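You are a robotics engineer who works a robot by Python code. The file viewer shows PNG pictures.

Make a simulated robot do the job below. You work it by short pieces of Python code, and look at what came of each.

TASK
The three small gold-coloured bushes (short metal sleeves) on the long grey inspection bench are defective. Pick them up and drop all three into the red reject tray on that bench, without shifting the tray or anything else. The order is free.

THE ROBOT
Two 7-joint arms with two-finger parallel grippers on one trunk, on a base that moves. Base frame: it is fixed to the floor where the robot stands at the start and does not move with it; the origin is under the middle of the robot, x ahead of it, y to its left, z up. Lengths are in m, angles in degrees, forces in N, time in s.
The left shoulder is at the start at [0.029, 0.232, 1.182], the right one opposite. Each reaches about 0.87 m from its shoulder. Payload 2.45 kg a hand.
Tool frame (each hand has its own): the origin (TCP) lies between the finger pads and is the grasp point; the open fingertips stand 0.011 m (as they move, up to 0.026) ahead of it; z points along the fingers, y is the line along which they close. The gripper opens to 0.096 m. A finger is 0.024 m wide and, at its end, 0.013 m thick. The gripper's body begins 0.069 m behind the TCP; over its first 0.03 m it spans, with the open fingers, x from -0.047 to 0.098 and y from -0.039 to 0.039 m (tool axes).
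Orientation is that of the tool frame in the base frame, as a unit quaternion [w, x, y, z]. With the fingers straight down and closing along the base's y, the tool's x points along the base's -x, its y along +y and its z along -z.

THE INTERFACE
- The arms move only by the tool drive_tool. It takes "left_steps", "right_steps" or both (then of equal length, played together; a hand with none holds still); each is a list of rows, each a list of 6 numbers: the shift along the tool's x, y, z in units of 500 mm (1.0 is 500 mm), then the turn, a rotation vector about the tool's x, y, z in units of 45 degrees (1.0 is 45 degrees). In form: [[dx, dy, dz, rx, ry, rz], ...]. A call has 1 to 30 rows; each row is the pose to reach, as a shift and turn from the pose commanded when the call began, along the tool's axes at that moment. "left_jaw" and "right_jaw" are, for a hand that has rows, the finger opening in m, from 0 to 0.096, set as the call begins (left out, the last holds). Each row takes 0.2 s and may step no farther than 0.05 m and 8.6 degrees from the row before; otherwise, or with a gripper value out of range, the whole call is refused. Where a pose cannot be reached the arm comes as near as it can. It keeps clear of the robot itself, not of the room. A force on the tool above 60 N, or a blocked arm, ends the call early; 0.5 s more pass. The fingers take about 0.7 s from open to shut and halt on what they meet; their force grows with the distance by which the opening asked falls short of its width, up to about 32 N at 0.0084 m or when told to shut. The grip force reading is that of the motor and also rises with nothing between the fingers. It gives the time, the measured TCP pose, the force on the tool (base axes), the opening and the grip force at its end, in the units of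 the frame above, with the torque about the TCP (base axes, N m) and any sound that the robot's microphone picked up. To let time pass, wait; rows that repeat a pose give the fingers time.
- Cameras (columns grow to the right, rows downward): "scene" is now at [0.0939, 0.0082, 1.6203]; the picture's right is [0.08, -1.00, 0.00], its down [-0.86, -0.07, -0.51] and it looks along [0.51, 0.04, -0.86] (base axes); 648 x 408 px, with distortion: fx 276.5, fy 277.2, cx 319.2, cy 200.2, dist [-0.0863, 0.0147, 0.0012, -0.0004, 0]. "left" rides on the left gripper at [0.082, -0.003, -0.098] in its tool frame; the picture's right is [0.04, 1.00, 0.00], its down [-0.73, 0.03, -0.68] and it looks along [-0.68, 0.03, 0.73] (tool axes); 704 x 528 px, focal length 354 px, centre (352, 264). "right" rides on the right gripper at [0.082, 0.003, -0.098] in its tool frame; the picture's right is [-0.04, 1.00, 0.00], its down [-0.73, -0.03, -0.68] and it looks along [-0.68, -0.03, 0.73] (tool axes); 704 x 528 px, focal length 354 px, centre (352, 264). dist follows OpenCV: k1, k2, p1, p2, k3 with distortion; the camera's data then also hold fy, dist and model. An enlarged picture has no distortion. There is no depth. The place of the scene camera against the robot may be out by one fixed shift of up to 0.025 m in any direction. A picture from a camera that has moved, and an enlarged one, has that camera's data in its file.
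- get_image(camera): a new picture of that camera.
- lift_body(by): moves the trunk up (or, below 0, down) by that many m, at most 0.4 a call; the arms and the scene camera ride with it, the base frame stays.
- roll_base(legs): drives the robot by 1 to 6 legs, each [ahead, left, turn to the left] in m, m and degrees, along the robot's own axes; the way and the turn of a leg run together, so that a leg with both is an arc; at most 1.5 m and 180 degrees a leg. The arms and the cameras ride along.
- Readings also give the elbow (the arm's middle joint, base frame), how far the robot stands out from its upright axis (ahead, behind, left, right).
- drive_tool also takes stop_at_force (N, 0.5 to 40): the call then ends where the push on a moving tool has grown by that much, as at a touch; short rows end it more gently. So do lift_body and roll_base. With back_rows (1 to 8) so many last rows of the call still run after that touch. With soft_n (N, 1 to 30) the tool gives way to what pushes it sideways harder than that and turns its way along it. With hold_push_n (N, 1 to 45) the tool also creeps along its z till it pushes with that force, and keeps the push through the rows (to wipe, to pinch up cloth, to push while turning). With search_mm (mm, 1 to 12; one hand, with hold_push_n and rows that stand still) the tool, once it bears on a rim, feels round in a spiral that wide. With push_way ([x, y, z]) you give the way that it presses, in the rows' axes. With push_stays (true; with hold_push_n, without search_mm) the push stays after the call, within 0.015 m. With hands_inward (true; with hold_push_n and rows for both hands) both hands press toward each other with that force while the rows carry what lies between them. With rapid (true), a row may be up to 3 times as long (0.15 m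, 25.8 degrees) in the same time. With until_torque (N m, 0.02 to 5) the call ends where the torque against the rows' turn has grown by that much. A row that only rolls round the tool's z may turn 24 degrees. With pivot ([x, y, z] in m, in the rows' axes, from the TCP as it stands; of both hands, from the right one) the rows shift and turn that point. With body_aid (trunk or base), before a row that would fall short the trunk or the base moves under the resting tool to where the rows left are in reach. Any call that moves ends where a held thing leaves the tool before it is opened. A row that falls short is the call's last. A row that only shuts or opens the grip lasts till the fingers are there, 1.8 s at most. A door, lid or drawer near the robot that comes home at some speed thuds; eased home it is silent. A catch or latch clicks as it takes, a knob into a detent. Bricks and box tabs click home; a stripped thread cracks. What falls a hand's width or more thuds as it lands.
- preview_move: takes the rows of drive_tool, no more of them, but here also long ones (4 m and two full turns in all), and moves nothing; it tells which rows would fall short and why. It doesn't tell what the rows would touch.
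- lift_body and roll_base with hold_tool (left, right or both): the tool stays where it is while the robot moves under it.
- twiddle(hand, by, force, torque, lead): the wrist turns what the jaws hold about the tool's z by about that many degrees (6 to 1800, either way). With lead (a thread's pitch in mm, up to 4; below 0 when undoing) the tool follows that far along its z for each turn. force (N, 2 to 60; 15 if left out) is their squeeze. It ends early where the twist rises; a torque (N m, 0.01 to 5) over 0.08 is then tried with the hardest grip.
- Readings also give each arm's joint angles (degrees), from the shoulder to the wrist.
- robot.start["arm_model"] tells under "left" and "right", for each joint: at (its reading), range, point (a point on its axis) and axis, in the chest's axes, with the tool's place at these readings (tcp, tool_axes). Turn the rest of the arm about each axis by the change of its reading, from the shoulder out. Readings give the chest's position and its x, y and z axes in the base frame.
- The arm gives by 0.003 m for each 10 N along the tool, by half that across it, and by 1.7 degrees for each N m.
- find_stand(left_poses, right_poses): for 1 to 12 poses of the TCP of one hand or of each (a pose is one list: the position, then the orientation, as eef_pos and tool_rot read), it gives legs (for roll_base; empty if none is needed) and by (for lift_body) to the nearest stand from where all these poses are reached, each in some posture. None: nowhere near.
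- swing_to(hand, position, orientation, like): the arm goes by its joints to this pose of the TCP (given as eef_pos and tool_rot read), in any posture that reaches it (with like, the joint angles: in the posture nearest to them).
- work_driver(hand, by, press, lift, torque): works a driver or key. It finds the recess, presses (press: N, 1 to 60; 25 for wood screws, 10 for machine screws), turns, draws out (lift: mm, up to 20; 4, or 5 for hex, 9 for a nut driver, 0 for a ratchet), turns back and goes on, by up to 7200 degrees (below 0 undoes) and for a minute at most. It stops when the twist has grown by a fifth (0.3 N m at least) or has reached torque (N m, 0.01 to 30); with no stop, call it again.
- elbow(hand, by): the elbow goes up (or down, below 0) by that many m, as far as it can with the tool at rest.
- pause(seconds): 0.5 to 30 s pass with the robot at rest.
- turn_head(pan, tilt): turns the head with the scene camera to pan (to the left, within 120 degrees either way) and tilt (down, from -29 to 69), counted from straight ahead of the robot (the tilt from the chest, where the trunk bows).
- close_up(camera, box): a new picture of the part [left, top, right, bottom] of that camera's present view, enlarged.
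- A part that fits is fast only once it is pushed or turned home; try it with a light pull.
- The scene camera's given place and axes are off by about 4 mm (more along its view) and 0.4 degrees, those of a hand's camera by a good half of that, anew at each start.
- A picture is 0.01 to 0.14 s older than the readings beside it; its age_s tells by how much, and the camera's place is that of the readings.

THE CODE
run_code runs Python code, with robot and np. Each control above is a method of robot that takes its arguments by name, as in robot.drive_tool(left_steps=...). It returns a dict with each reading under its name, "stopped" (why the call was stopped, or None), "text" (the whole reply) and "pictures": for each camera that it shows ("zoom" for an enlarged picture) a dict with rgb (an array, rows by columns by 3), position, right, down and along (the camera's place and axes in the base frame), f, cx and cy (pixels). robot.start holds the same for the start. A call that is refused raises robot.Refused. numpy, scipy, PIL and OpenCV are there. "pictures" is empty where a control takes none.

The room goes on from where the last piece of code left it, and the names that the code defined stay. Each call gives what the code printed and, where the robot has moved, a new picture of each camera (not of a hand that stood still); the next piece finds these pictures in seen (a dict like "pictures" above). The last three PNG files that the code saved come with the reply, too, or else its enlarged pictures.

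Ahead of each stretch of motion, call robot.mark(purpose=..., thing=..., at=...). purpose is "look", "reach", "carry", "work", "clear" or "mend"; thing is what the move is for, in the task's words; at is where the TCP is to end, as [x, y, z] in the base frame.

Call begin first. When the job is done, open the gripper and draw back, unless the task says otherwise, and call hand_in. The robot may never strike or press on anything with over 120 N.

Request:
begin()

```text
The code runs in /workdir/runs/start0.
time_s: 0.0
left_eef_pos: [0.5386, 0.3456, 1.1452]
left_tool_rot: [0.0, 0.0, 1.0, -0.001]
left_force: [1.1, -0.2, 0.5]
left_torque: [0.0, -0.01, 0.01]
left_gripper_width: 0.0959
left_finger_force: 0.0
left_joint angles: [98.3, 48.4, -69.3, 79.9, 89.5, -115.3, 32.1]
left_elbow: [0.2749, 0.4709, 1.2205]
right_eef_pos: [0.4336, -0.1295, 1.0762]
right_tool_rot: [0.0, 0.0, 1.0, -0.001]
right_force: [0.7, -0.1, -0.7]
right_torque: [-0.01, -0.01, -0.02]
right_gripper_width: 0.096
right_finger_force: 0.0
right_joint angles: [94.2, 37.4, -74.7, 111.0, -82.8, 104.7, -105.3]
right_elbow: [0.3178, -0.4167, 1.2002]
trunk travel left (down, up): [-0.35, 0.217]
robot x, y, heading: [-0.0002, 0.0041, -0.3]
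stands out: [0.592, 0.275, 0.547, 0.487]
chest position: [0.0134, 0.002, 1.1822]
chest axes: [[0.999, 0.0, -0.0452], [0.0, 1.0, -0.001], [0.0452, 0.001, 0.999]]
head pan, tilt: [4.7, 59.0]
at 0 s; pictures: scene, right, left
```

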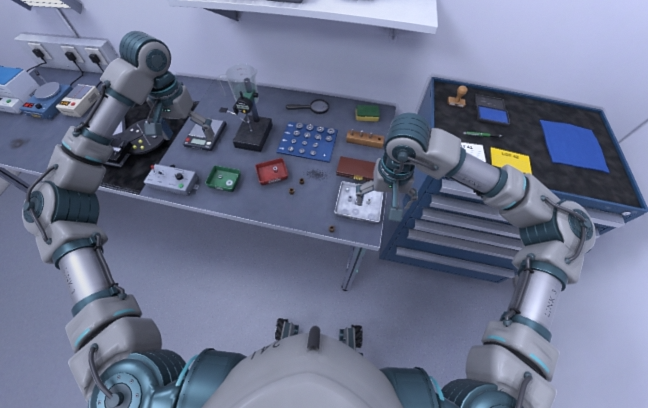

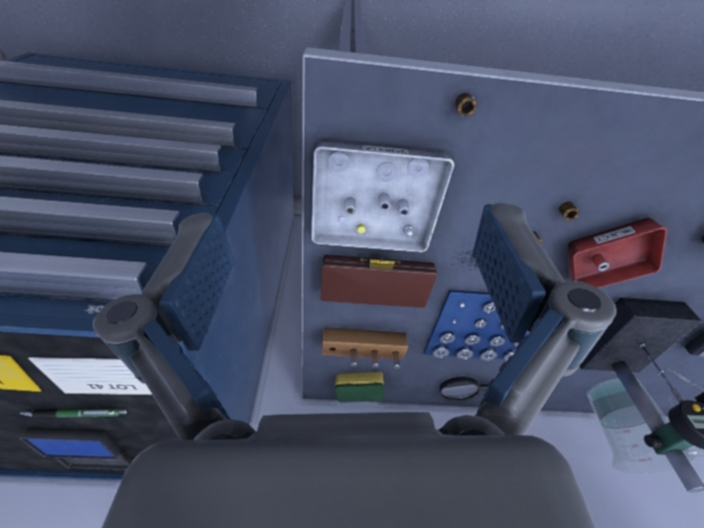

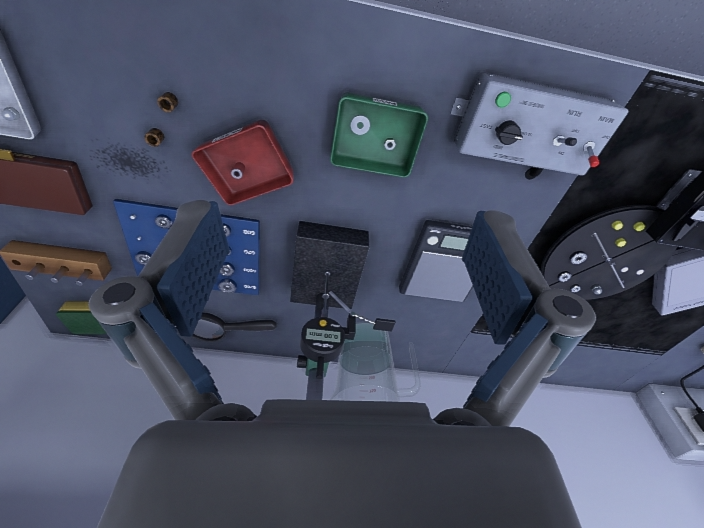

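```python
import pickle
print(robot.start.keys())
for k,v in robot.start.items():
    if k not in ('pictures','text'): print(k, v)
for c,p in robot.start['pictures'].items():
    print(c,{k:(v if k!='rgb' else v.shape) for k,v in p.items()})
z1=robot.close_up(camera='scene',box=[240,140,360,250])
print({k:(v if k!='rgb' else v.shape) for k,v in z1['pictures']['zoom'].items()})
z2=robot.close_up(camera='right',box=[430,60,700,320])
z3=robot.close_up(camera='left',box=[110,60,330,230])
```

```text
dict_keys(['stopped', 'text', 'time_s', 'left_eef_pos', 'left_tool_rot', 'left_force', 'left_torque', 'left_gripper_width', 'left_finger_force', 'left_joint angles', 'left_elbow', 'right_eef_pos', 'right_tool_rot', 'right_force', 'right_torque', 'right_gripper_width', 'right_finger_force', 'right_joint angles', 'right_elbow', 'trunk travel left (down, up)', 'robot x, y, heading', 'stands out', 'chest position', 'chest axes', 'head pan, tilt', 'pictures', 'arm_model'])
stopped None
time_s 0.0
left_eef_pos [0.5386, 0.3456, 1.1452]
left_tool_rot [0.0, 0.0, 1.0, -0.001]
left_force [1.1, -0.2, 0.5]
left_torque [0.0, -0.01, 0.01]
left_gripper_width 0.0959
left_finger_force 0.0
left_joint angles [98.3, 48.4, -69.3, 79.9, 89.5, -115.3, 32.1]
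left_elbow [0.2749, 0.4709, 1.2205]
right_eef_pos [0.4336, -0.1295, 1.0762]
right_tool_rot [0.0, 0.0, 1.0, -0.001]
right_force [0.7, -0.1, -0.7]
right_torque [-0.01, -0.01, -0.02]
right_gripper_width 0.096
right_finger_force 0.0
right_joint angles [94.2, 37.4, -74.7, 111.0, -82.8, 104.7, -105.3]
right_elbow [0.3178, -0.4167, 1.2002]
trunk travel left (down, up) [-0.35, 0.217]
robot x, y, heading [-0.0002, 0.0041, -0.3]
stands out [0.592, 0.275, 0.547, 0.487]
chest position [0.0134, 0.002, 1.1822]
chest axes [[0.999, 0.0, -0.0452], [0.0, 1.0, -0.001], [0.0452, 0.001, 0.999]]
head pan, tilt [4.7, 59.0]
arm_model {'left': {'at': [98.3, 48.43, -69.27, 79.9, 89.5, -115.34, 32.08], 'range': [[-66.0, 170.0], [-23.0, 147.0], [-147.0, 147.0], [2.0, 144.0], [-164.0, 164.0], [-115.0, 115.0], [-172.0, 172.0]], 'point': [[0.0148, 0.1603, 0.0013], [0.0148, 0.2312, 0.0013], [0.0823, 0.3082, 0.0116], [0.2594, 0.4691, 0.0492], [0.3512, 0.4461, 0.0968], [0.5115, 0.3426, 0.1967], [0.5142, 0.3427, 0.1418]], 'axis': [[0.0, -1.0, -0.001], [-0.1486, -0.001, 0.9889], [-0.6562, -0.748, -0.0994], [0.4009, -0.234, -0.8857], [-0.7445, 0.4802, -0.4638], [-0.5304, -0.8473, -0.026], [-0.0479, -0.0007, 0.9988]], 'slides': [False, False, False, False, False, False, False], 'tcp': [0.5214, 0.3428, -0.0096], 'tool_axes': [[-0.9988, -0.0001, -0.0479], [-0.0001, 1.0, 0.0006], [0.0479, 0.0007, -0.9988]]}, 'right': {'at': [94.24, 37.37, -74.75, 110.96, -82.75, 104.69, -105.26], 'range': [[-66.0, 170.0], [-23.0, 147.0], [-147.0, 147.0], [2.0, 144.0], [-164.0, 164.0], [-115.0, 115.0], [-172.0, 172.0]], 'point': [[0.0148, -0.1626, 0.0009], [0.0148, -0.2335, 0.0009], [0.0964, -0.296, 0.0072], [0.3039, -0.4185, 0.0314], [0.3571, -0.3328, 0.0635], [0.4093, -0.1319, 0.1209], [0.412, -0.1318, 0.066]], 'axis': [[0.0,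 -1.0, -0.001], [0.0782, 0.001, -0.9969], [0.7924, -0.6069, 0.0616], [-0.2346, -0.21, 0.9491], [0.2423, 0.9329, 0.2664], [-0.9635, 0.2637, -0.0469], [0.0488, 0.0006, -0.9988]], 'slides': [False, False, False, False, False, False, False], 'tcp': [0.4194, -0.1317, -0.0855], 'tool_axes': [[-0.9988, 0.0006, -0.0488], [0.0005, 1.0, 0.0006], [0.0488, 0.0006, -0.9988]]}}
scene {'position': array([0.0939, 0.0082, 1.6203]), 'right': array([ 8.180e-02, -9.966e-01,  6.000e-04]), 'down': array([-0.8569, -0.0707, -0.5107]), 'along': array([ 0.509 ,  0.0412, -0.8598]), 'f': 276.5, 'cx': 319.2, 'cy': 200.2, 'fy': 277.2, 'dist': array([-0.0863,  0.0147,  0.0012, -0.0004,  0.    ]), 'model': 'radial', 'age_s': 0.128, 'rgb': (408, 648, 3)}
right {'position': array([ 0.3512, -0.1263,  1.1733]), 'right': array([ 0.0403,  0.9992, -0.0012]), 'down': array([ 0.7348, -0.0288,  0.6777]), 'along': array([ 0.6771, -0.0283, -0.7354]), 'f': 353.5, 'cx': 352.0, 'cy': 264.0, 'age_s': 0.115, 'rgb': (528, 704, 3)}
left {'position': array([0.4559, 0.3418, 1.2427]), 'right': array([-4.050e-02,  9.992e-01, -8.000e-04]), 'down': array([0.7346, 0.0303, 0.6778]), 'along': array([ 0.6772,  0.0268, -0.7353]), 'f': 353.5, 'cx': 352.0, 'cy': 264.0, 'age_s': 0.111, 'rgb': (528, 704, 3)}
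{'position': array([0.0939, 0.0082, 1.6203]), 'right': array([ 8.180e-02, -9.966e-01,  6.000e-04]), 'down': array([-0.8569, -0.0707, -0.5107]), 'along': array([ 0.509 ,  0.0412, -0.8598]), 'f': 1024.1, 'cx': 396.3, 'cy': 224.9, 'age_s': 0.128, 'rgb': (411, 648, 3)}
at 0 s; pictures: 002_zoom.png, 003_zoom.png, 004_zoom.png
```

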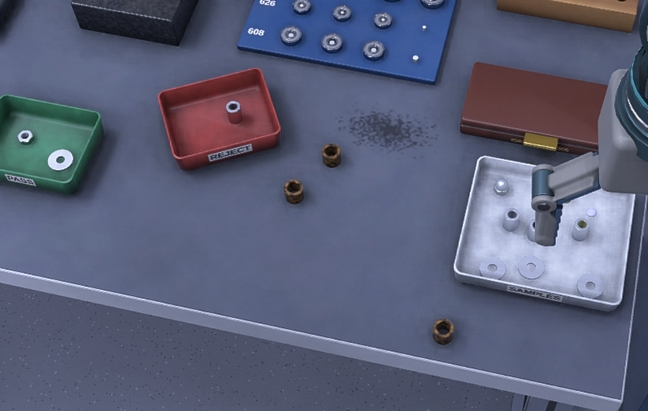

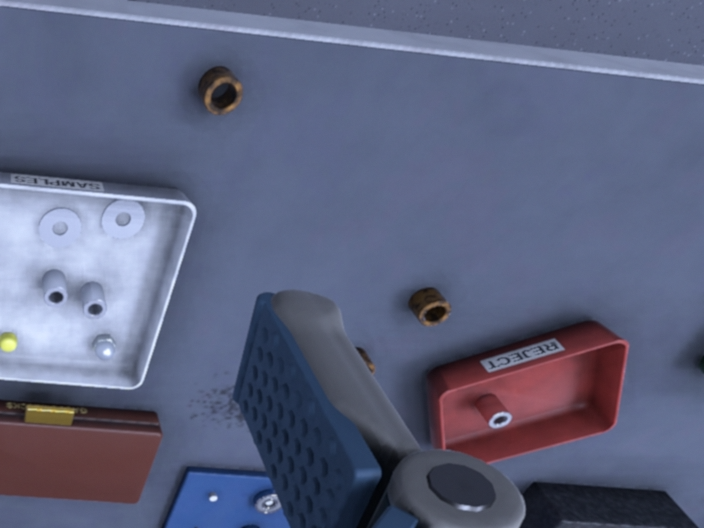

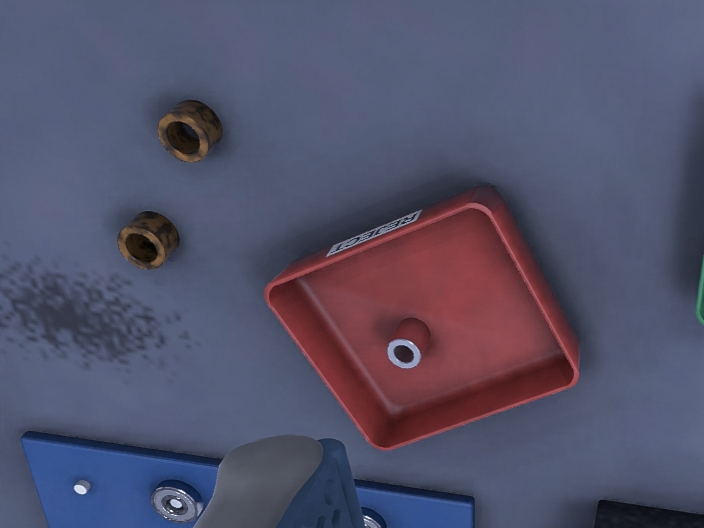

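```python
from PIL import Image
def ray(p,u,v):
    d=p['along']+p['right']*(u-p['cx'])/p['f']+p['down']*(v-p['cy'])/p.get('fy',p['f'])
    return np.array(p['position']),d/np.linalg.norm(d)
def tri(rs):
    A=np.zeros((3,3));b=np.zeros(3)
    for o,d in rs:
        M=np.eye(3)-np.outer(d,d);A+=M;b+=M@o
    x=np.linalg.solve(A,b)
    return x,[round(float(np.linalg.norm(np.cross(x-o,d))),4) for o,d in rs]
def onz(p,u,v,z):
    o,d=ray(p,u,v);return o+d*(z-o[2])/d[2]
def proj(p,X):
    q=np.array(X)-p['position'];w=q@p['along']
    return np.array([p['cx']+p['f']*(q@p['right'])/w,p['cy']+p.get('fy',p['f'])*(q@p['down'])/w])
S=z1['pictures']['zoom'];R=z2['pictures']['zoom'];L=z3['pictures']['zoom']
np.set_printoptions(precision=4,suppress=True)
print('B RL',tri([ray(R,434,313),ray(L,183,138)]))
print('B all',tri([ray(R,434,313),ray(L,183,138),ray(S,293.5,186)]))
print('spacer',tri([ray(R,500,420),ray(L,404,353)]),tri([ray(R,500,420),ray(L,404,353),ray(S,233,106)]))
print('A',tri([ray(R,223,96),ray(S,443,326)]))
print('C',tri([ray(L,141,248),ray(S,332,150)]))
for n,(r,l,s) in dict(c1=((430,378),(267,291),(280,131)),c2=((627,343),(488,205),(180,160)),c3=((615,428),(577,382),(159,94))).items():
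    print(n,tri([ray(R,*r),ray(L,*l)]),tri([ray(R,*r),ray(L,*l),ray(S,*s)]))
za=robot.close_up(camera='right',box=[436,75,496,135])
zb=robot.close_up(camera='left',box=[125,80,205,160])
zc=robot.close_up(camera='scene',box=[270,160,350,240])
```

```text
B RL (array([0.6079, 0.13  , 0.8148]), [0.0011, 0.0011])
B all (array([0.6064, 0.1361, 0.8163]), [0.0068, 0.0044, 0.01])
spacer (array([0.6894, 0.1996, 0.8238]), [0.0015, 0.0015]) (array([0.6876, 0.2053, 0.8252]), [0.0067, 0.0045, 0.01])
A (array([ 0.497 , -0.0027,  0.7613]), [0.0009, 0.0009])
C (array([0.6394, 0.112 , 0.8328]), [0.0026, 0.0026])
c1 (array([0.6639, 0.1472, 0.8147]), [0.0026, 0.0026]) (array([0.6629, 0.1545, 0.818 ]), [0.0082, 0.0065, 0.0122])
c2 (array([0.624 , 0.2439, 0.8279]), [0.0018, 0.0018]) (array([0.6221, 0.2477, 0.8273]), [0.0054, 0.0033, 0.0077])
c3 (array([0.6951, 0.2729, 0.8302]), [0.0003, 0.0003]) (array([0.6933, 0.2783, 0.8307]), [0.0055, 0.0052, 0.0099])
at 0 s; pictures: 005_zoom.png, 006_zoom.png, 007_zoom.png
```

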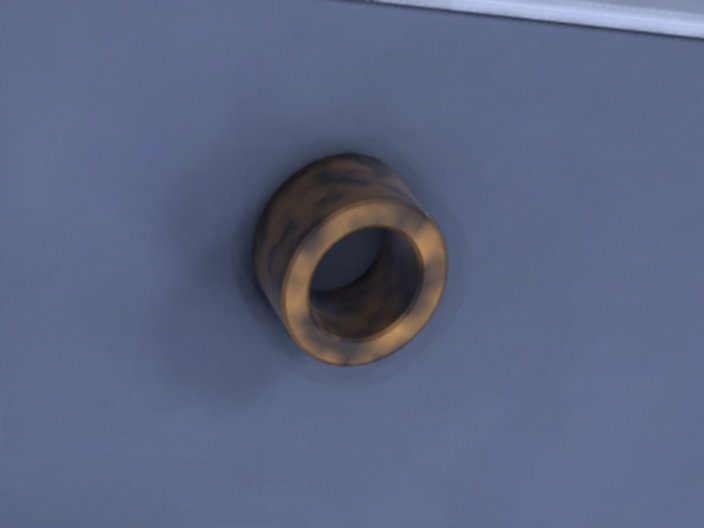

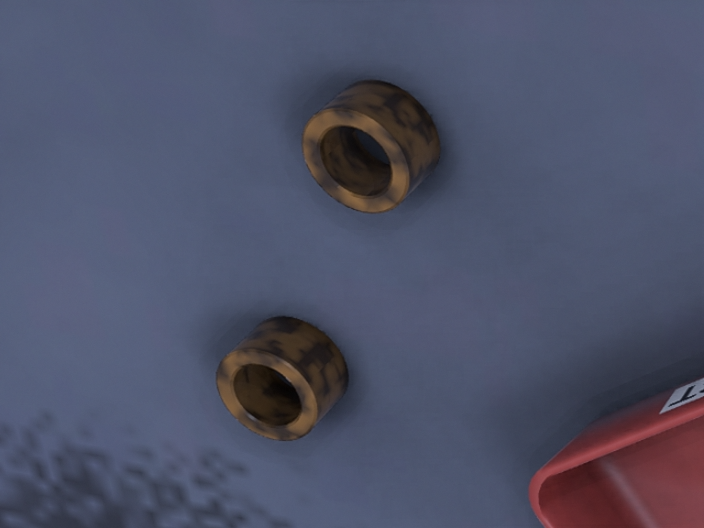

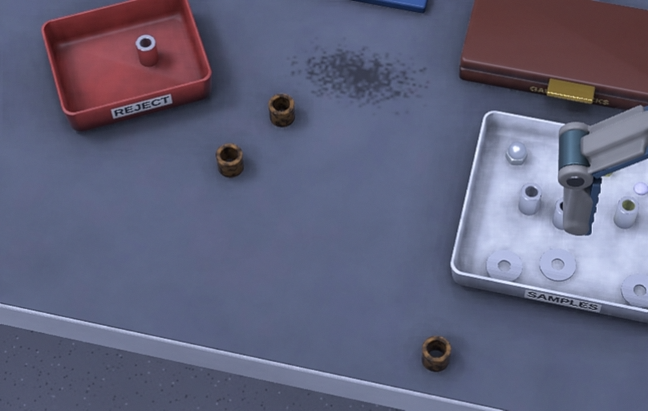

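```python
ZA=za['pictures']['zoom'];ZB=zb['pictures']['zoom'];ZC=zc['pictures']['zoom']
zd=robot.close_up(camera='right',box=[540,185,680,295]);ZD=zd['pictures']['zoom']
ze=robot.close_up(camera='left',box=[180,105,310,215]);ZE=ze['pictures']['zoom']
for z in (0.81,0.815,0.82):
    print(z,'A',onz(ZA,364,282,z),'B',onz(ZB,356,161,z),'C',onz(ZB,267,394,z))
    print('   diam A',np.linalg.norm(onz(ZA,281,290,z)-onz(ZA,447,270,z)),'B',np.linalg.norm(onz(ZB,303,155,z)-onz(ZB,410,166,z)))
    print('   scene A',onz(ZC,436,347,z),'B',onz(ZC,229.5,153,z),'C',onz(ZC,281.5,103,z))
```

```text
0.81 A [ 0.4788 -0.0175  0.81  ] B [0.6084 0.1282 0.81  ] C [0.6523 0.0978 0.81  ]
   diam A 0.01833576340284756 B 0.018492901790978206
   scene A [ 0.4745 -0.0018  0.81  ] B [0.6078 0.1468 0.81  ] C [0.6518 0.1162 0.81  ]
0.815 A [ 0.477 -0.019  0.815] B [0.6066 0.1307 0.815 ] C [0.6501 0.1006 0.815 ]
   diam A 0.018083413232150507 B 0.018279209835917184
   scene A [ 0.4722 -0.0017  0.815 ] B [0.6046 0.1459 0.815 ] C [0.6484 0.1156 0.815 ]
0.82 A [ 0.4752 -0.0205  0.82  ] B [0.6049 0.1332 0.82  ] C [0.6478 0.1034 0.82  ]
   diam A 0.017831063061453455 B 0.01806551788085622
   scene A [ 0.4698 -0.0016  0.82  ] B [0.6014 0.1451 0.82  ] C [0.6449 0.1149 0.82  ]
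at 0 s; pictures: 008_zoom.png, 009_zoom.png
```

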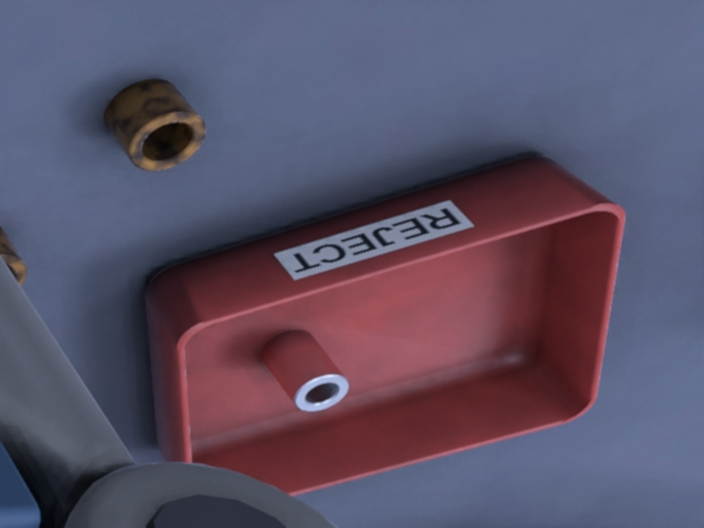

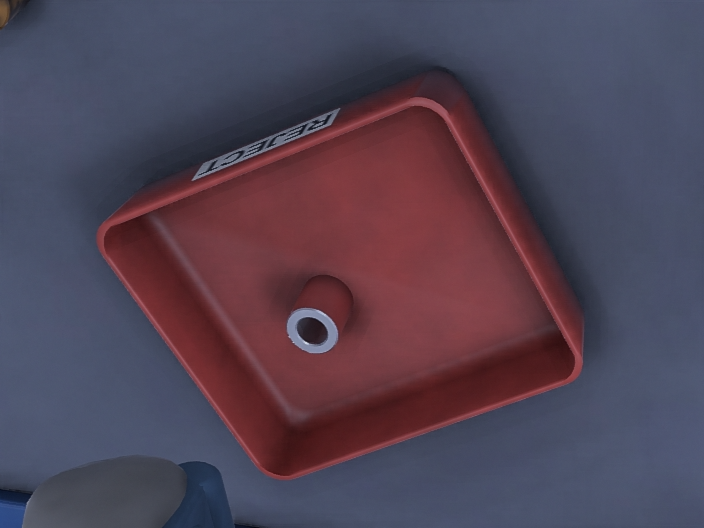

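```python
print('Btop',tri([ray(ZD,167,141),ray(ZB,356,161)]))
print('spacer top',tri([ray(ZD,321.5,393),ray(ZE,312.5,331)]))
print('label c1',tri([ray(ZD,294,280),ray(ZE,192,181)]))
print('label c2',tri([ray(ZD,474,226),ray(ZE,332,126)]))
print('label c3',tri([ray(ZD,450,201),ray(ZE,340,108)]))
print('label c4',tri([ray(ZD,274,254),ray(ZE,202,163)]))
for z in (0.822,0.826,0.83):
    print(z,[onz(ZE,u,v,z)[:2] for u,v in [(92,235),(432,88),(590,378),(272,485)]])
    print(z,[onz(ZD,u,v,z)[:2] for u,v in [(178,330),(630,198),(595,417)]])
# bush silhouettes, drawn for several heights
import cv2
def draw(p,c,r,h,name,col=(255,255,0),im=None):
    im=np.ascontiguousarray(p['rgb'].copy()) if im is None else im
    for z in (c[2],c[2]-h):
        for a in np.linspace(0,2*np.pi,60):
            u,v=proj(p,[c[0]+r*np.cos(a),c[1]+r*np.sin(a),z]);cv2.circle(im,(int(round(u)),int(round(v))),1,col,-1)
    if name: Image.fromarray(im).save(name)
    return im
zt=0.8155
A=onz(ZA,364,282,zt);B=onz(ZB,356,161,zt);C=onz(ZB,267,394,zt)
draw(ZA,A,0.009,0.014,'a.png')
draw(ZB,C,0.009,0.014,'b.png',im=draw(ZB,B,0.009,0.014,None))
draw(ZD,onz(ZD,167,141,zt),0.009,0.014,'c.png')
print(A,B,C)
```

```text
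Btop (array([0.6077, 0.1303, 0.8153]), [0.0012, 0.0012])
spacer top (array([0.6896, 0.1997, 0.824 ]), [0.0014, 0.0014])
label c1 (array([0.6491, 0.1759, 0.8223]), [0.0014, 0.0014])
label c2 (array([0.6328, 0.2145, 0.8226]), [0.001, 0.001])
label c3 (array([0.6324, 0.2142, 0.8121]), [0.0011, 0.0011])
label c4 (array([0.6487, 0.1756, 0.8119]), [0.0012, 0.0012])
0.822 [array([0.6636, 0.1469]), array([0.6214, 0.2411]), array([0.7006, 0.2744]), array([0.7398, 0.1789])]
0.822 [array([0.6678, 0.1523]), array([0.6268, 0.2506]), array([0.7061, 0.2844])]
0.826 [array([0.6616, 0.1488]), array([0.6198, 0.242 ]), array([0.6982, 0.2751]), array([0.7371, 0.1804])]
0.826 [array([0.6642, 0.1491]), array([0.6237, 0.2463]), array([0.702 , 0.2798])]
0.83 [array([0.6596, 0.1506]), array([0.6182, 0.243 ]), array([0.6959, 0.2757]), array([0.7344, 0.182 ])]
0.83 [array([0.6606, 0.1459]), array([0.6206, 0.242 ]), array([0.698 , 0.2751])]
[ 0.4768 -0.0191  0.8155] [0.6065 0.131  0.8155] [0.6498 0.1009 0.8155]
at 0 s; pictures: a.png, b.png, c.png
```

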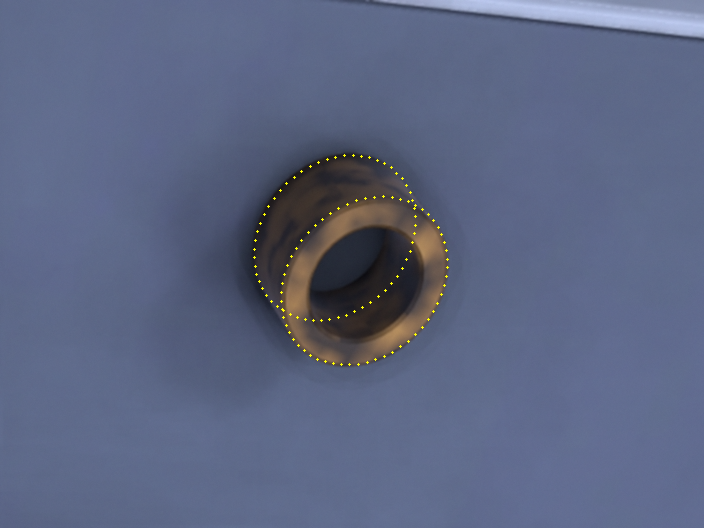

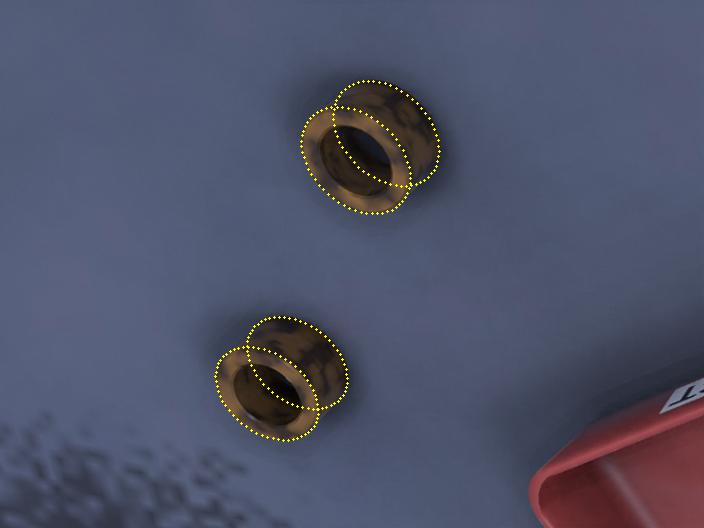

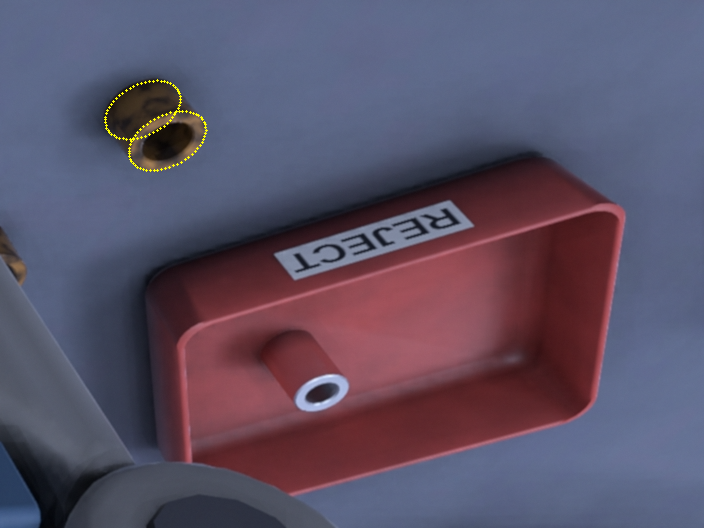

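```python
from scipy.spatial.transform import Rotation as Rot
def q2R(q): return Rot.from_quat([q[1],q[2],q[3],q[0]])
def R2q(r):
    x,y,z,w=r.as_quat();return [float(w),float(x),float(y),float(z)]
DOWN=q2R([0,0,1,0])
def ori(yaw,pitch=0): return Rot.from_euler('z',yaw,degrees=True)*Rot.from_euler('y',-pitch,degrees=True)*DOWN
def row(p0,r0,p,r):
    return list(map(float,np.r_[r0.inv().apply(np.array(p)-p0)/0.5,(r0.inv()*r).as_rotvec(degrees=True)/45]))
st=robot.start
T=np.array([0.672,0.232,0.835])
def pose(p,yaw): return [float(x) for x in p]+R2q(ori(yaw))
gz=0.83
for hand in ('left','right'):
    p0=np.array(st[hand+'_eef_pos']);r0=q2R(st[hand+'_tool_rot'])
    for nm,P in (('A',A),('B',B),('C',C),('T',T)):
        for yaw in (0,):
            r=robot.preview_move(**{hand+'_steps':[row(p0,r0,[P[0],P[1],0.9],ori(yaw)),row(p0,r0,[P[0],P[1],gz],ori(yaw))]})
            print(hand,nm,yaw,r['text'])
ps=[pose([P[0],P[1],z],0) for P in (A,B,C,T) for z in (gz,0.9)]
print('L',robot.find_stand(left_poses=ps)['text'])
print('R',robot.find_stand(right_poses=ps)['text'])
zf=robot.close_up(camera='scene',box=[190,50,350,210]);zg=robot.close_up(camera='left',box=[240,200,440,410])
```

```text
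left A 0 every row is in reach
left B 0 every row is in reach
left C 0 every row is in reach
left T 0 every row is in reach
right A 0 every row is in reach
right B 0 right hand would fall short: row 1, 2 (row 1: joint 2 at its end (1 is at the shoulder); short by 0.026 m and 0.0 degrees; the last pose is in reach with the trunk moved by -0.15 m; with body_aid the robot looks for a place from which the rows are in reach)
right C 0 right hand would fall short: row 1, 2 (row 1: joint 2 at its end (1 is at the shoulder); short by 0.052 m and 0.0 degrees; the last pose is in reach with the trunk moved by -0.25 m; with body_aid the robot looks for a place from which the rows are in reach)
right T 0 right hand would fall short: row 1, 2 (row 1: joint 2 at its end (1 is at the shoulder); short by 0.153 m and 0.0 degrees; no clear posture reaches the last pose from here; it does with the base 0.141 m ahead and 0.141 to the left; with body_aid the robot looks for a place from which the rows are in reach)
L legs: [[0.15, 0.0, 0.0]]
by: 0.0
R legs: [[0.15, 0.225, 0.0]]
by: -0.1
at 0 s; pictures: scene, 020_zoom.png, 021_zoom.png
```

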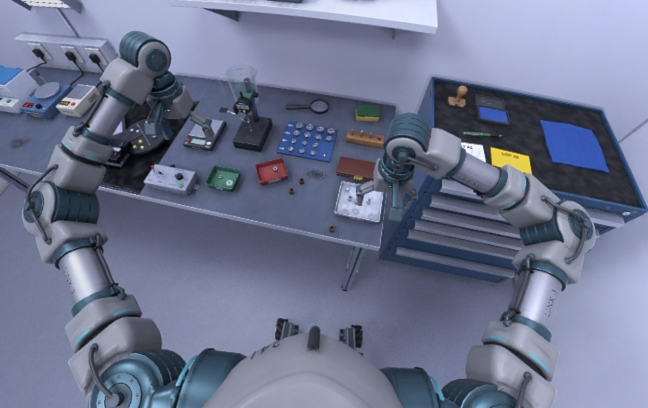

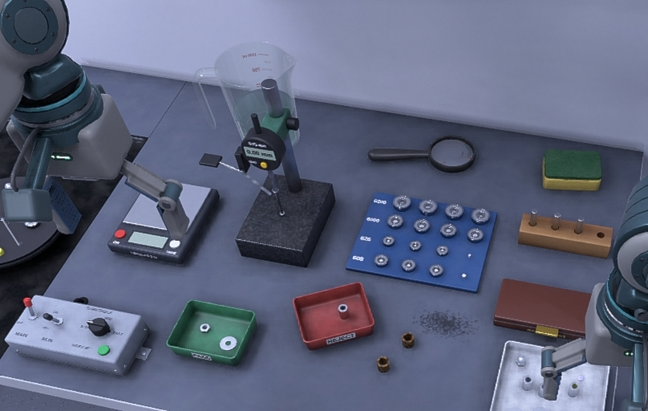

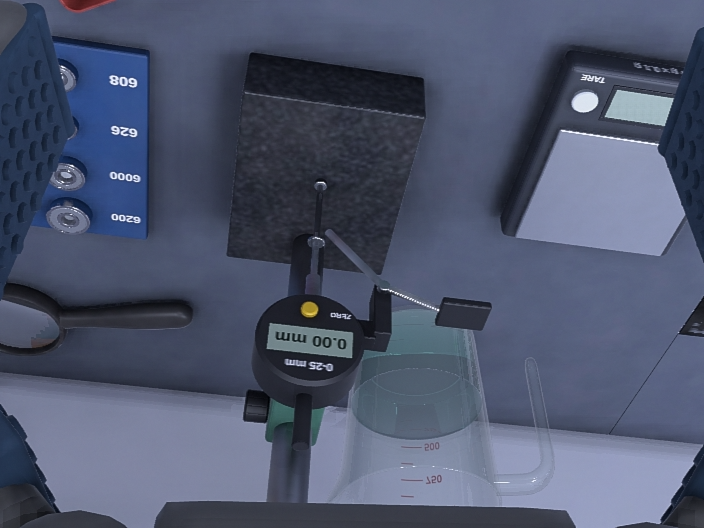

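```python
zr=0.828
cs=np.array([onz(ZE,u,v,zr)[:2] for u,v in [(92,235),(432,88),(590,378),(272,485)]])
TC=cs.mean(0);U=(cs[1]-cs[0]+cs[2]-cs[3]);U/=np.linalg.norm(U);W=np.array([U[1],-U[0]])
print(TC,U,W,np.degrees(np.arctan2(-U[0],U[1])),[((c-TC)@U,(c-TC)@W) for c in cs])
SP=onz(ZE,312.5,331,0.824)[:2];sp=np.array([(SP-TC)@U,(SP-TC)@W]);print('spacer',SP,sp)
im=ZE['rgb'].copy()
def rect(p,im,hu,hw,z,col):
    for t in np.linspace(-1,1,50):
        for a,b in ((t*hu,hw),(t*hu,-hw),(hu,t*hw),(-hu,t*hw)):
            u,v=proj(p,np.r_[TC+a*U+b*W,z]);cv2.circle(im,(int(u),int(v)),1,col,-1)
rect(ZE,im,0.049,0.039,zr,(255,255,0));rect(ZE,im,0.049,0.039,0.804,(0,255,255))
draw(ZE,np.r_[SP,0.824],0.0058,0.02,'a.png',im=im)
def clear(u,w,th,others,op=0.025):
    a=np.array([np.cos(th),np.sin(th)]);b=np.array([-a[1],a[0]]);c=np.array([u,w])
    h=op/2+0.017
    cor=np.array([c+s*h*a+t*0.012*b for s in(-1,1) for t in(-1,1)])
    m=min(0.049-np.abs(cor[:,0]).max(),0.039-np.abs(cor[:,1]).max())
    def dist(p,h):
        d=p-c;x=abs(d@a);y=abs(d@b)
        df=np.hypot(max(x-h,0.009-x,0),max(y-0.012,0))
        return min(df,np.linalg.norm(d)-0.009)
    m=min(m,dist(sp,h)-0.0058)
    for o in others: m=min(m,dist(np.array(o),op/2+0.014)-0.009)
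    return m
from scipy.optimize import differential_evolution as de
def f(x):
    x=x.reshape(3,3)
    return -min(clear(*x[i],[x[j,:2] for j in range(i)]) for i in range(3))
for s in range(4):
    r=de(f,[(-.04,.04),(-.03,.03),(-np.pi/2,np.pi/2)]*3,seed=s,maxiter=250,popsize=12,polish=False)
    x=r.x.reshape(3,3).copy();x[:,2]=np.degrees(x[:,2]);print(-r.fun,x)
```

```text
[0.6781 0.2122] [-0.3944  0.9189] [0.9189 0.3944] 23.227424737579348 [(np.float64(-0.05053788643181603), np.float64(-0.040706585316859265)), (np.float64(0.05115694473127886), np.float64(-0.04234465984193163)), (np.float64(0.050597320963805294), np.float64(0.04234465984193153)), (np.float64(-0.05121637926326801), np.float64(0.04070658531685917))]
spacer [0.6881 0.2004] [-0.0148  0.0045]
0.0037467585877529533 [[ -0.0052  -0.0172   8.7574]
 [ -0.0332   0.0025 -89.9895]
 [  0.0165  -0.0019 -71.4675]]
0.0025140277605052597 [[ 0.0097  0.0008 77.174 ]
 [ 0.0169  0.0245 -0.0149]
 [ 0.012  -0.0226 -0.1734]]
0.003904778755894513 [[  0.027    0.0006 -83.9269]
 [ -0.0083  -0.021   -0.7812]
 [ -0.0129   0.0231   0.0077]]
0.0039013246798416876 [[ 0.0251  0.0007 77.1074]
 [-0.0129  0.0231  0.0106]
 [-0.0119 -0.0215  1.5766]]
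at 0 s; pictures: a.png
```

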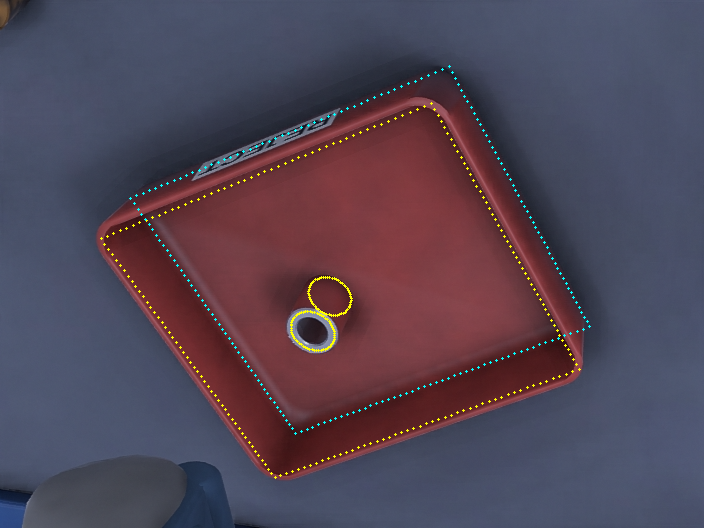

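```python
from scipy.spatial.transform import Slerp
YAW=23.0
cmd={h:[np.array(st[h+'_eef_pos']),q2R(st[h+'_tool_rot'])] for h in ('left','right')}
def bez(P,n=400):
    P=np.array(P,float);t=np.linspace(0,1,n)[:,None,None];Q=np.repeat(P[None],n,0)
    while Q.shape[1]>1: Q=Q[:,:-1]*(1-t)+Q[:,1:]*t
    return Q[:,0]
def plan(hand,ctrl,r1=None,n=None,vmax=0.042):
    p0,r0=cmd[hand];r1=r0 if r1 is None else r1
    c=bez([p0]+list(ctrl));s=np.r_[0,np.cumsum(np.linalg.norm(np.diff(c,axis=0),axis=1))]
    if n is None: n=max(3,int(np.ceil(s[-1]*1.4/vmax)))
    t=(np.arange(n)+0.5)/n;v=np.minimum(1,np.minimum(t,1-t)/0.28);f=np.cumsum(v)/v.sum()
    sl=Slerp([0,1],Rot.concatenate([r0,r1]));pts=[];rows=[]
    for x in f:
        x=min(x,1.0);p=np.array([np.interp(x*s[-1],s,c[:,i]) for i in range(3)]);pts.append(p);rows.append(row(p0,r0,p,sl(x)))
    return rows,np.array(pts),r1
def show(r):
    print({k:r[k] for k in r if k.startswith('left_') or k in('stopped','time_s','chest position','right_eef_pos') or 'sound' in k})
preA=np.array([A[0],A[1],0.885])
rl,pl,r1=plan('left',[[A[0],A[1]+0.03,0.99],preA],ori(YAW))
rr,pr,_=plan('right',[[0.41,-0.25,1.0762]],n=6)
rr=rr+[rr[-1]]*(len(rl)-len(rr))
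pv=robot.preview_move(left_steps=rl,right_steps=rr);print(len(rl),pv['text']);print(pl)
if 'every row is in reach' in pv['text']:
    robot.mark(purpose='reach',thing='gold-coloured bush near the bench edge',at=[float(A[0]),float(A[1]),0.832])
    r=robot.drive_tool(left_steps=rl,right_steps=rr,left_jaw=0.044);print(r['text'])
    cmd['left']=[pl[-1],r1];cmd['right'][0]=pr[-1]
```

```text
16 every row is in reach
[[ 0.5379  0.3416  1.1434]
 [ 0.5357  0.3297  1.1378]
 [ 0.532   0.3099  1.1284]
 [ 0.527   0.2823  1.1149]
 [ 0.5206  0.2471  1.0972]
 [ 0.5143  0.2123  1.0789]
 [ 0.5081  0.1779  1.0598]
 [ 0.5021  0.1439  1.0398]
 [ 0.4963  0.1106  1.0187]
 [ 0.4908  0.0782  0.9962]
 [ 0.4857  0.0472  0.9717]
 [ 0.4812  0.0185  0.9445]
 [ 0.4785 -0.0012  0.9206]
 [ 0.4772 -0.0126  0.9015]
 [ 0.4769 -0.0178  0.8892]
 [ 0.4768 -0.0191  0.885 ]]
time_s: 4.2
left_eef_pos: [0.476, -0.0203, 0.8864]
left_tool_rot: [0.0, -0.198, 0.98, 0.003]
left_force: [-0.1, 0.0, -0.2]
left_torque: [0.0, 0.0, 0.03]
left_gripper_width: 0.0441
left_finger_force: 0.1
left_joint angles: [83.1, 12.9, -91.8, 88.2, 80.9, -86.0, 98.6]
left_elbow: [0.3632, 0.2805, 1.1278]
right_eef_pos: [0.4072, -0.2501, 1.0755]
right_tool_rot: [-0.001, 0.001, 1.0, -0.001]
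right_force: [-0.7, 0.2, -0.2]
right_torque: [0.03, -0.01, -0.01]
right_gripper_width: 0.096
right_finger_force: 0.1
right_joint angles: [97.1, 57.8, -76.6, 118.9, -79.4, 103.9, -117.2]
right_elbow: [0.236, -0.5059, 1.2044]
left joints allow a turn about the tool's z of: [270.0, -70.0]
right joints allow a turn about the tool's z of: [290.0, -50.0]
trunk travel left (down, up): [-0.35, 0.217]
robot x, y, heading: [-0.0002, 0.0041, -0.3]
stands out: [0.526, 0.275, 0.338, 0.581]
chest position: [0.0137, -0.0014, 1.1795]
chest axes: [[0.9989, 0.0001, -0.0463], [0.0, 1.0, 0.0017], [0.0463, -0.0017, 0.9989]]
head pan, tilt: [4.7, 59.0]
at 4 s; pictures: scene, right, left
```

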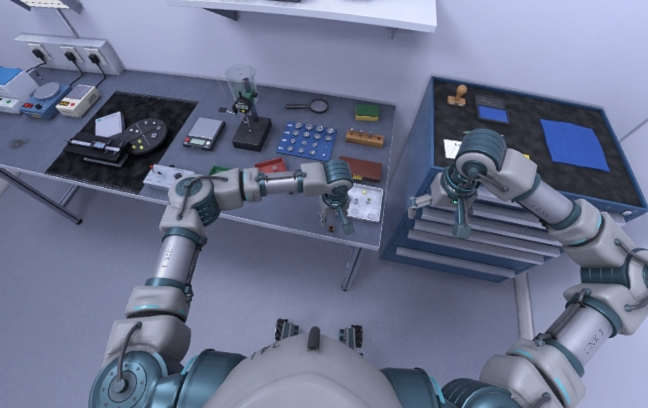

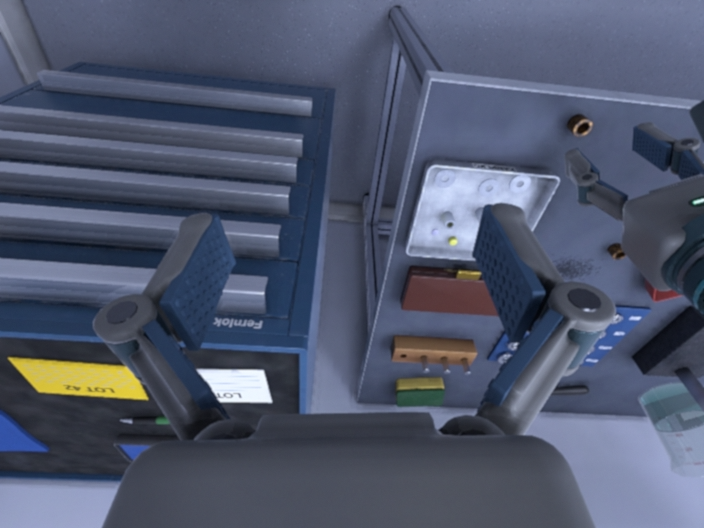

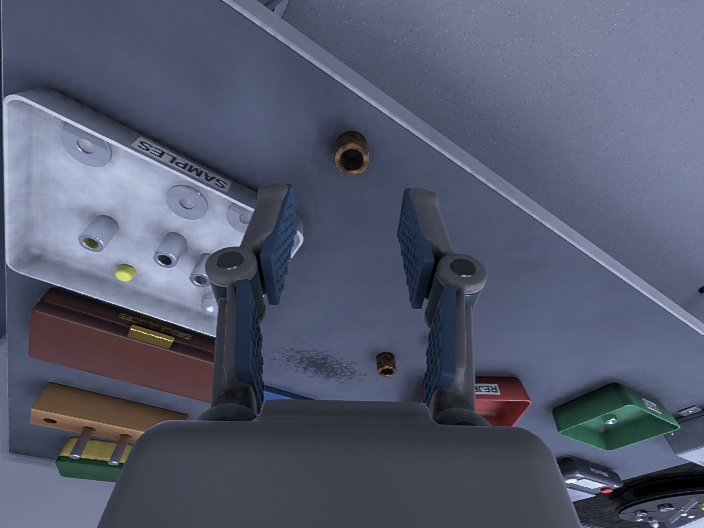

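```python
zh=robot.close_up(camera='left',box=[270,115,430,235]);H=zh['pictures']['zoom']
def fit_bush(p,c0,name=None):
    # fit the silhouette of an upright 18 x 14 mm sleeve, top at c0[2]
    from scipy.optimize import minimize
    rgb=p['rgb'].astype(float);m=np.clip(((rgb[...,0]-rgb[...,2])/(rgb.sum(2)+10)+0.11)/0.1,0,1)
    a=np.linspace(0,2*np.pi,48,endpoint=False)
    def sil(c):
        pts=np.array([proj(p,[c[0]+0.009*np.cos(t),c[1]+0.009*np.sin(t),z]) for z in(c0[2],c0[2]-0.014) for t in a])
        im=np.zeros(m.shape,np.uint8);cv2.fillConvexPoly(im,cv2.convexHull((pts*16).astype(np.int32)),255,cv2.LINE_AA,4);return im/255.
    res=minimize(lambda x:-(sil(c0[:2]+x/1000)*(m-0.4)).sum(),[0,0],method='Nelder-Mead',options=dict(initial_simplex=[[0,0],[3,0],[0,3]],xatol=0.05))
    c=np.r_[c0[:2]+res.x/1000,c0[2]]
    if name: draw(p,c,0.009,0.014,name)
    return c
A2=fit_bush(H,A,'a.png');print(A2,A)
uv=proj(H,A2);print(uv,tri([ray(H,*uv),ray(ZA,364,282)]))
Lp=seen['left']
print('tip centre',[proj(H,np.array(r['left_eef_pos'])+q2R(r['left_tool_rot']).apply([0.012,s*0.022,0.023])) for s in(-1,1)])
zi=robot.close_up(camera='left',box=[346,333,426,393]);I=zi['pictures']['zoom']
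B2=fit_bush(I,B,'b.png');print(B2,B)
```

```text
[ 0.4765 -0.0197  0.8155] [ 0.4768 -0.0191  0.8155]
[359.1073 195.6498] (array([ 0.4761, -0.0198,  0.8169]), [0.0003, 0.0003])
tip centre [array([112.946 , 305.2409]), array([614.816 , 322.3635])]
[0.6065 0.131  0.8155] [0.6065 0.131  0.8155]
at 4 s; pictures: a.png, b.png
```

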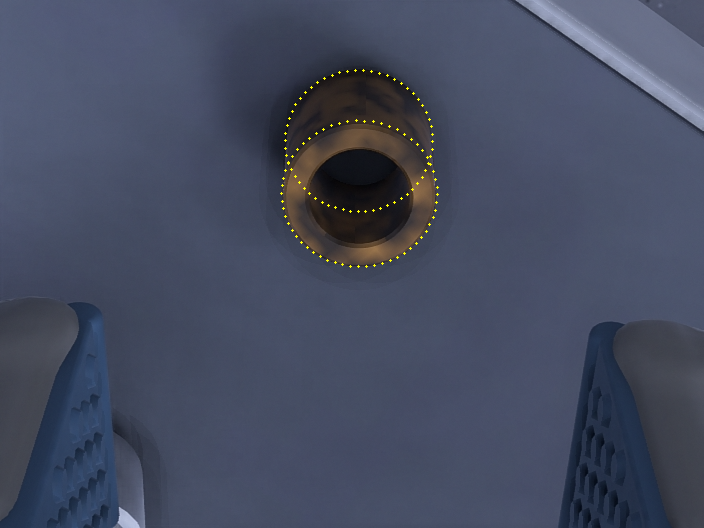

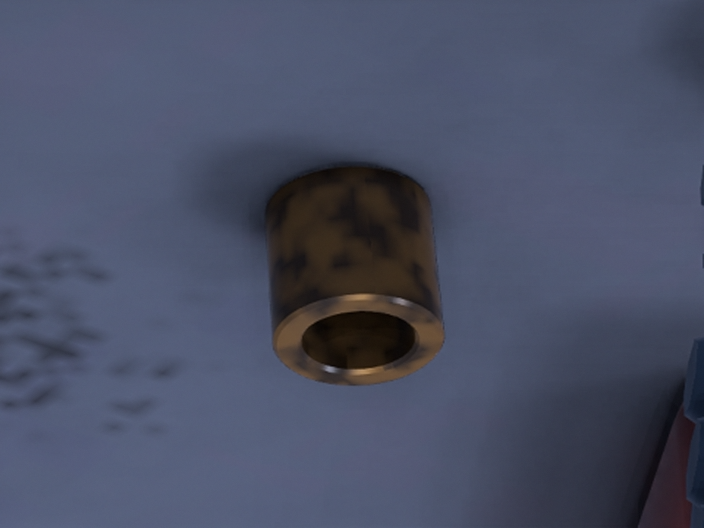

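```python
print('C',fit_bush(I,C),C)
def sync(r): cmd['left']=[np.array(r['left_eef_pos']),cmd['left'][1]]
def go(ctrl,r1=None,n=None,**kw):
    global r
    rows,pts,r1=plan('left',ctrl,r1,n)
    pv=robot.preview_move(left_steps=rows)
    assert 'every row is in reach' in pv['text'],pv['text']
    r=robot.drive_tool(left_steps=rows,**kw);cmd['left']=[pts[-1],r1];show(r);return r
U3=np.r_[U,0];W3=np.r_[W,0]
sync(r)
gA=np.r_[A2[:2],0.832]+0.001*U3
robot.mark(purpose='reach',thing='gold-coloured bush near the bench edge',at=gA.tolist())
go([gA],n=5)
if r['stopped'] is None and abs(r['left_force'][2])<4:
    r=robot.drive_tool(left_steps=[[0]*6],left_jaw=0.0);show(r)
```

```text
C [0.6484 0.0954 0.8155] [0.6498 0.1009 0.8155]
{'stopped': None, 'time_s': 5.5, 'left_eef_pos': [0.4759, -0.0183, 0.8324], 'left_tool_rot': [-0.002, -0.196, 0.981, 0.003], 'left_force': [0.8, -0.1, 0.1], 'left_torque': [-0.01, 0.02, 0.02], 'left_gripper_width': 0.0441, 'left_finger_force': 0.1, 'left_joint angles': [78.5, 12.0, -95.1, 84.8, 77.0, -81.2, 97.1], 'left_elbow': [0.3599, 0.2753, 1.0997], 'right_eef_pos': [0.4074, -0.2506, 1.0749], 'chest position': [0.0127, -0.0018, 1.1825]}
{'stopped': None, 'time_s': 6.3, 'left_eef_pos': [0.4761, -0.0178, 0.8326], 'left_tool_rot': [-0.003, -0.197, 0.98, -0.001], 'left_force': [0.7, -1.2, -0.8], 'left_mean force': [0.05, -0.02, 0.46], 'left_torque': [-0.01, 0.0, -0.03], 'left_gripper_width': 0.0, 'left_finger_force': 25.6, 'left_joint angles': [78.4, 12.3, -94.9, 85.0, 77.1, -80.9, 97.0], 'left_elbow': [0.3603, 0.2754, 1.0963], 'right_eef_pos': [0.4075, -0.2504, 1.0753], 'chest position': [0.0127, -0.0017, 1.1825]}
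at 6 s; pictures: scene, left
```

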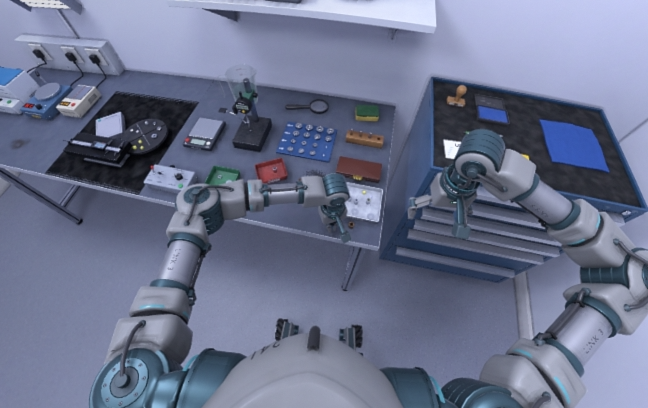

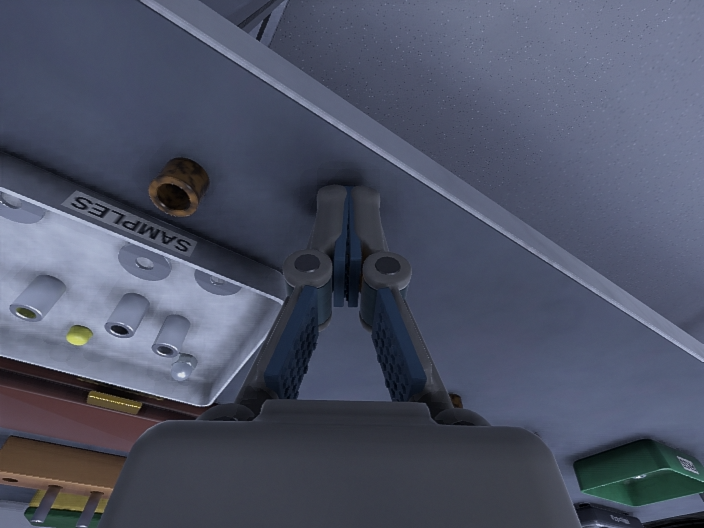

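```python
print(r['text'])
zh=robot.close_up(camera='left',box=[100,125,260,245]);H=zh['pictures']['zoom']
a0=onz(seen['left'],174,197,zt)
A3=fit_bush(H,a0,'a.png');print(a0,A3)
Rr=robot.get_image(camera='right')['pictures']['right'];print(proj(Rr,A3))
Image.fromarray(Rr['rgb']).save('b.png')
zs=robot.close_up(camera='scene',box=[250,140,400,250]);Image.fromarray(zs['pictures']['zoom']['rgb']).save('c.png')
# samples tray rim, from the start view of the right camera and the present left view
R0=st['pictures']['right']
for z in (0.816,0.82,0.824):
    print(z,[onz(R0,u,v,z)[:2] for u,v in [(314,146),(456,160),(428,252),(311,243)]],[onz(seen['left'],u,v,z)[:2] for u,v in [(0,187),(150,250),(286,300)]])
```

```text
time_s: 6.3
left_eef_pos: [0.4761, -0.0178, 0.8326]
left_tool_rot: [-0.003, -0.197, 0.98, -0.001]
left_force: [0.7, -1.2, -0.8]
left_mean force: [0.05, -0.02, 0.46]
left_torque: [-0.01, 0.0, -0.03]
left_gripper_width: 0.0
left_finger_force: 25.6
left_joint angles: [78.4, 12.3, -94.9, 85.0, 77.1, -80.9, 97.0]
left_elbow: [0.3603, 0.2754, 1.0963]
right_eef_pos: [0.4075, -0.2504, 1.0753]
right_tool_rot: [-0.001, 0.0, 1.0, -0.001]
right_force: [-0.3, 0.3, -0.1]
right_mean force: [0.04, -0.08, -0.06]
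right_torque: [-0.02, -0.02, -0.01]
right_gripper_width: 0.096
right_finger_force: 0.0
right_joint angles: [96.8, 57.8, -76.8, 119.0, -79.7, 103.7, -117.3]
right_elbow: [0.234, -0.5076, 1.2026]
left joints allow a turn about the tool's z of: [270.0, -80.0]
trunk travel left (down, up): [-0.35, 0.217]
robot x, y, heading: [-0.0002, 0.0041, -0.3]
stands out: [0.526, 0.275, 0.339, 0.581]
chest position: [0.0127, -0.0017, 1.1825]
chest axes: [[0.999, 0.0001, -0.045], [0.0, 1.0, 0.0018], [0.045, -0.0018, 0.999]]
head pan, tilt: [4.7, 59.0]
[ 0.4938 -0.0843  0.8155] [ 0.4938 -0.0843  0.8155]
[513.6166 145.5154]
0.816 [array([ 0.5101, -0.1732]), array([ 0.5318, -0.0216]), array([ 0.6624, -0.038 ]), array([ 0.6409, -0.1919])] [array([ 0.5159, -0.1422]), array([ 0.5249, -0.0904]), array([ 0.531 , -0.0284])]
0.82 [array([ 0.5083, -0.1726]), array([ 0.5298, -0.0227]), array([ 0.6589, -0.039 ]), array([ 0.6376, -0.1912])] [array([ 0.5119, -0.1392]), array([ 0.5206, -0.0891]), array([ 0.5264, -0.0293])]
0.824 [array([ 0.5065, -0.1721]), array([ 0.5278, -0.0239]), array([ 0.6555, -0.04  ]), array([ 0.6344, -0.1905])] [array([ 0.5079, -0.1361]), array([ 0.5163, -0.0878]), array([ 0.5219, -0.0302])]
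at 6 s; pictures: a.png, b.png, c.png
```

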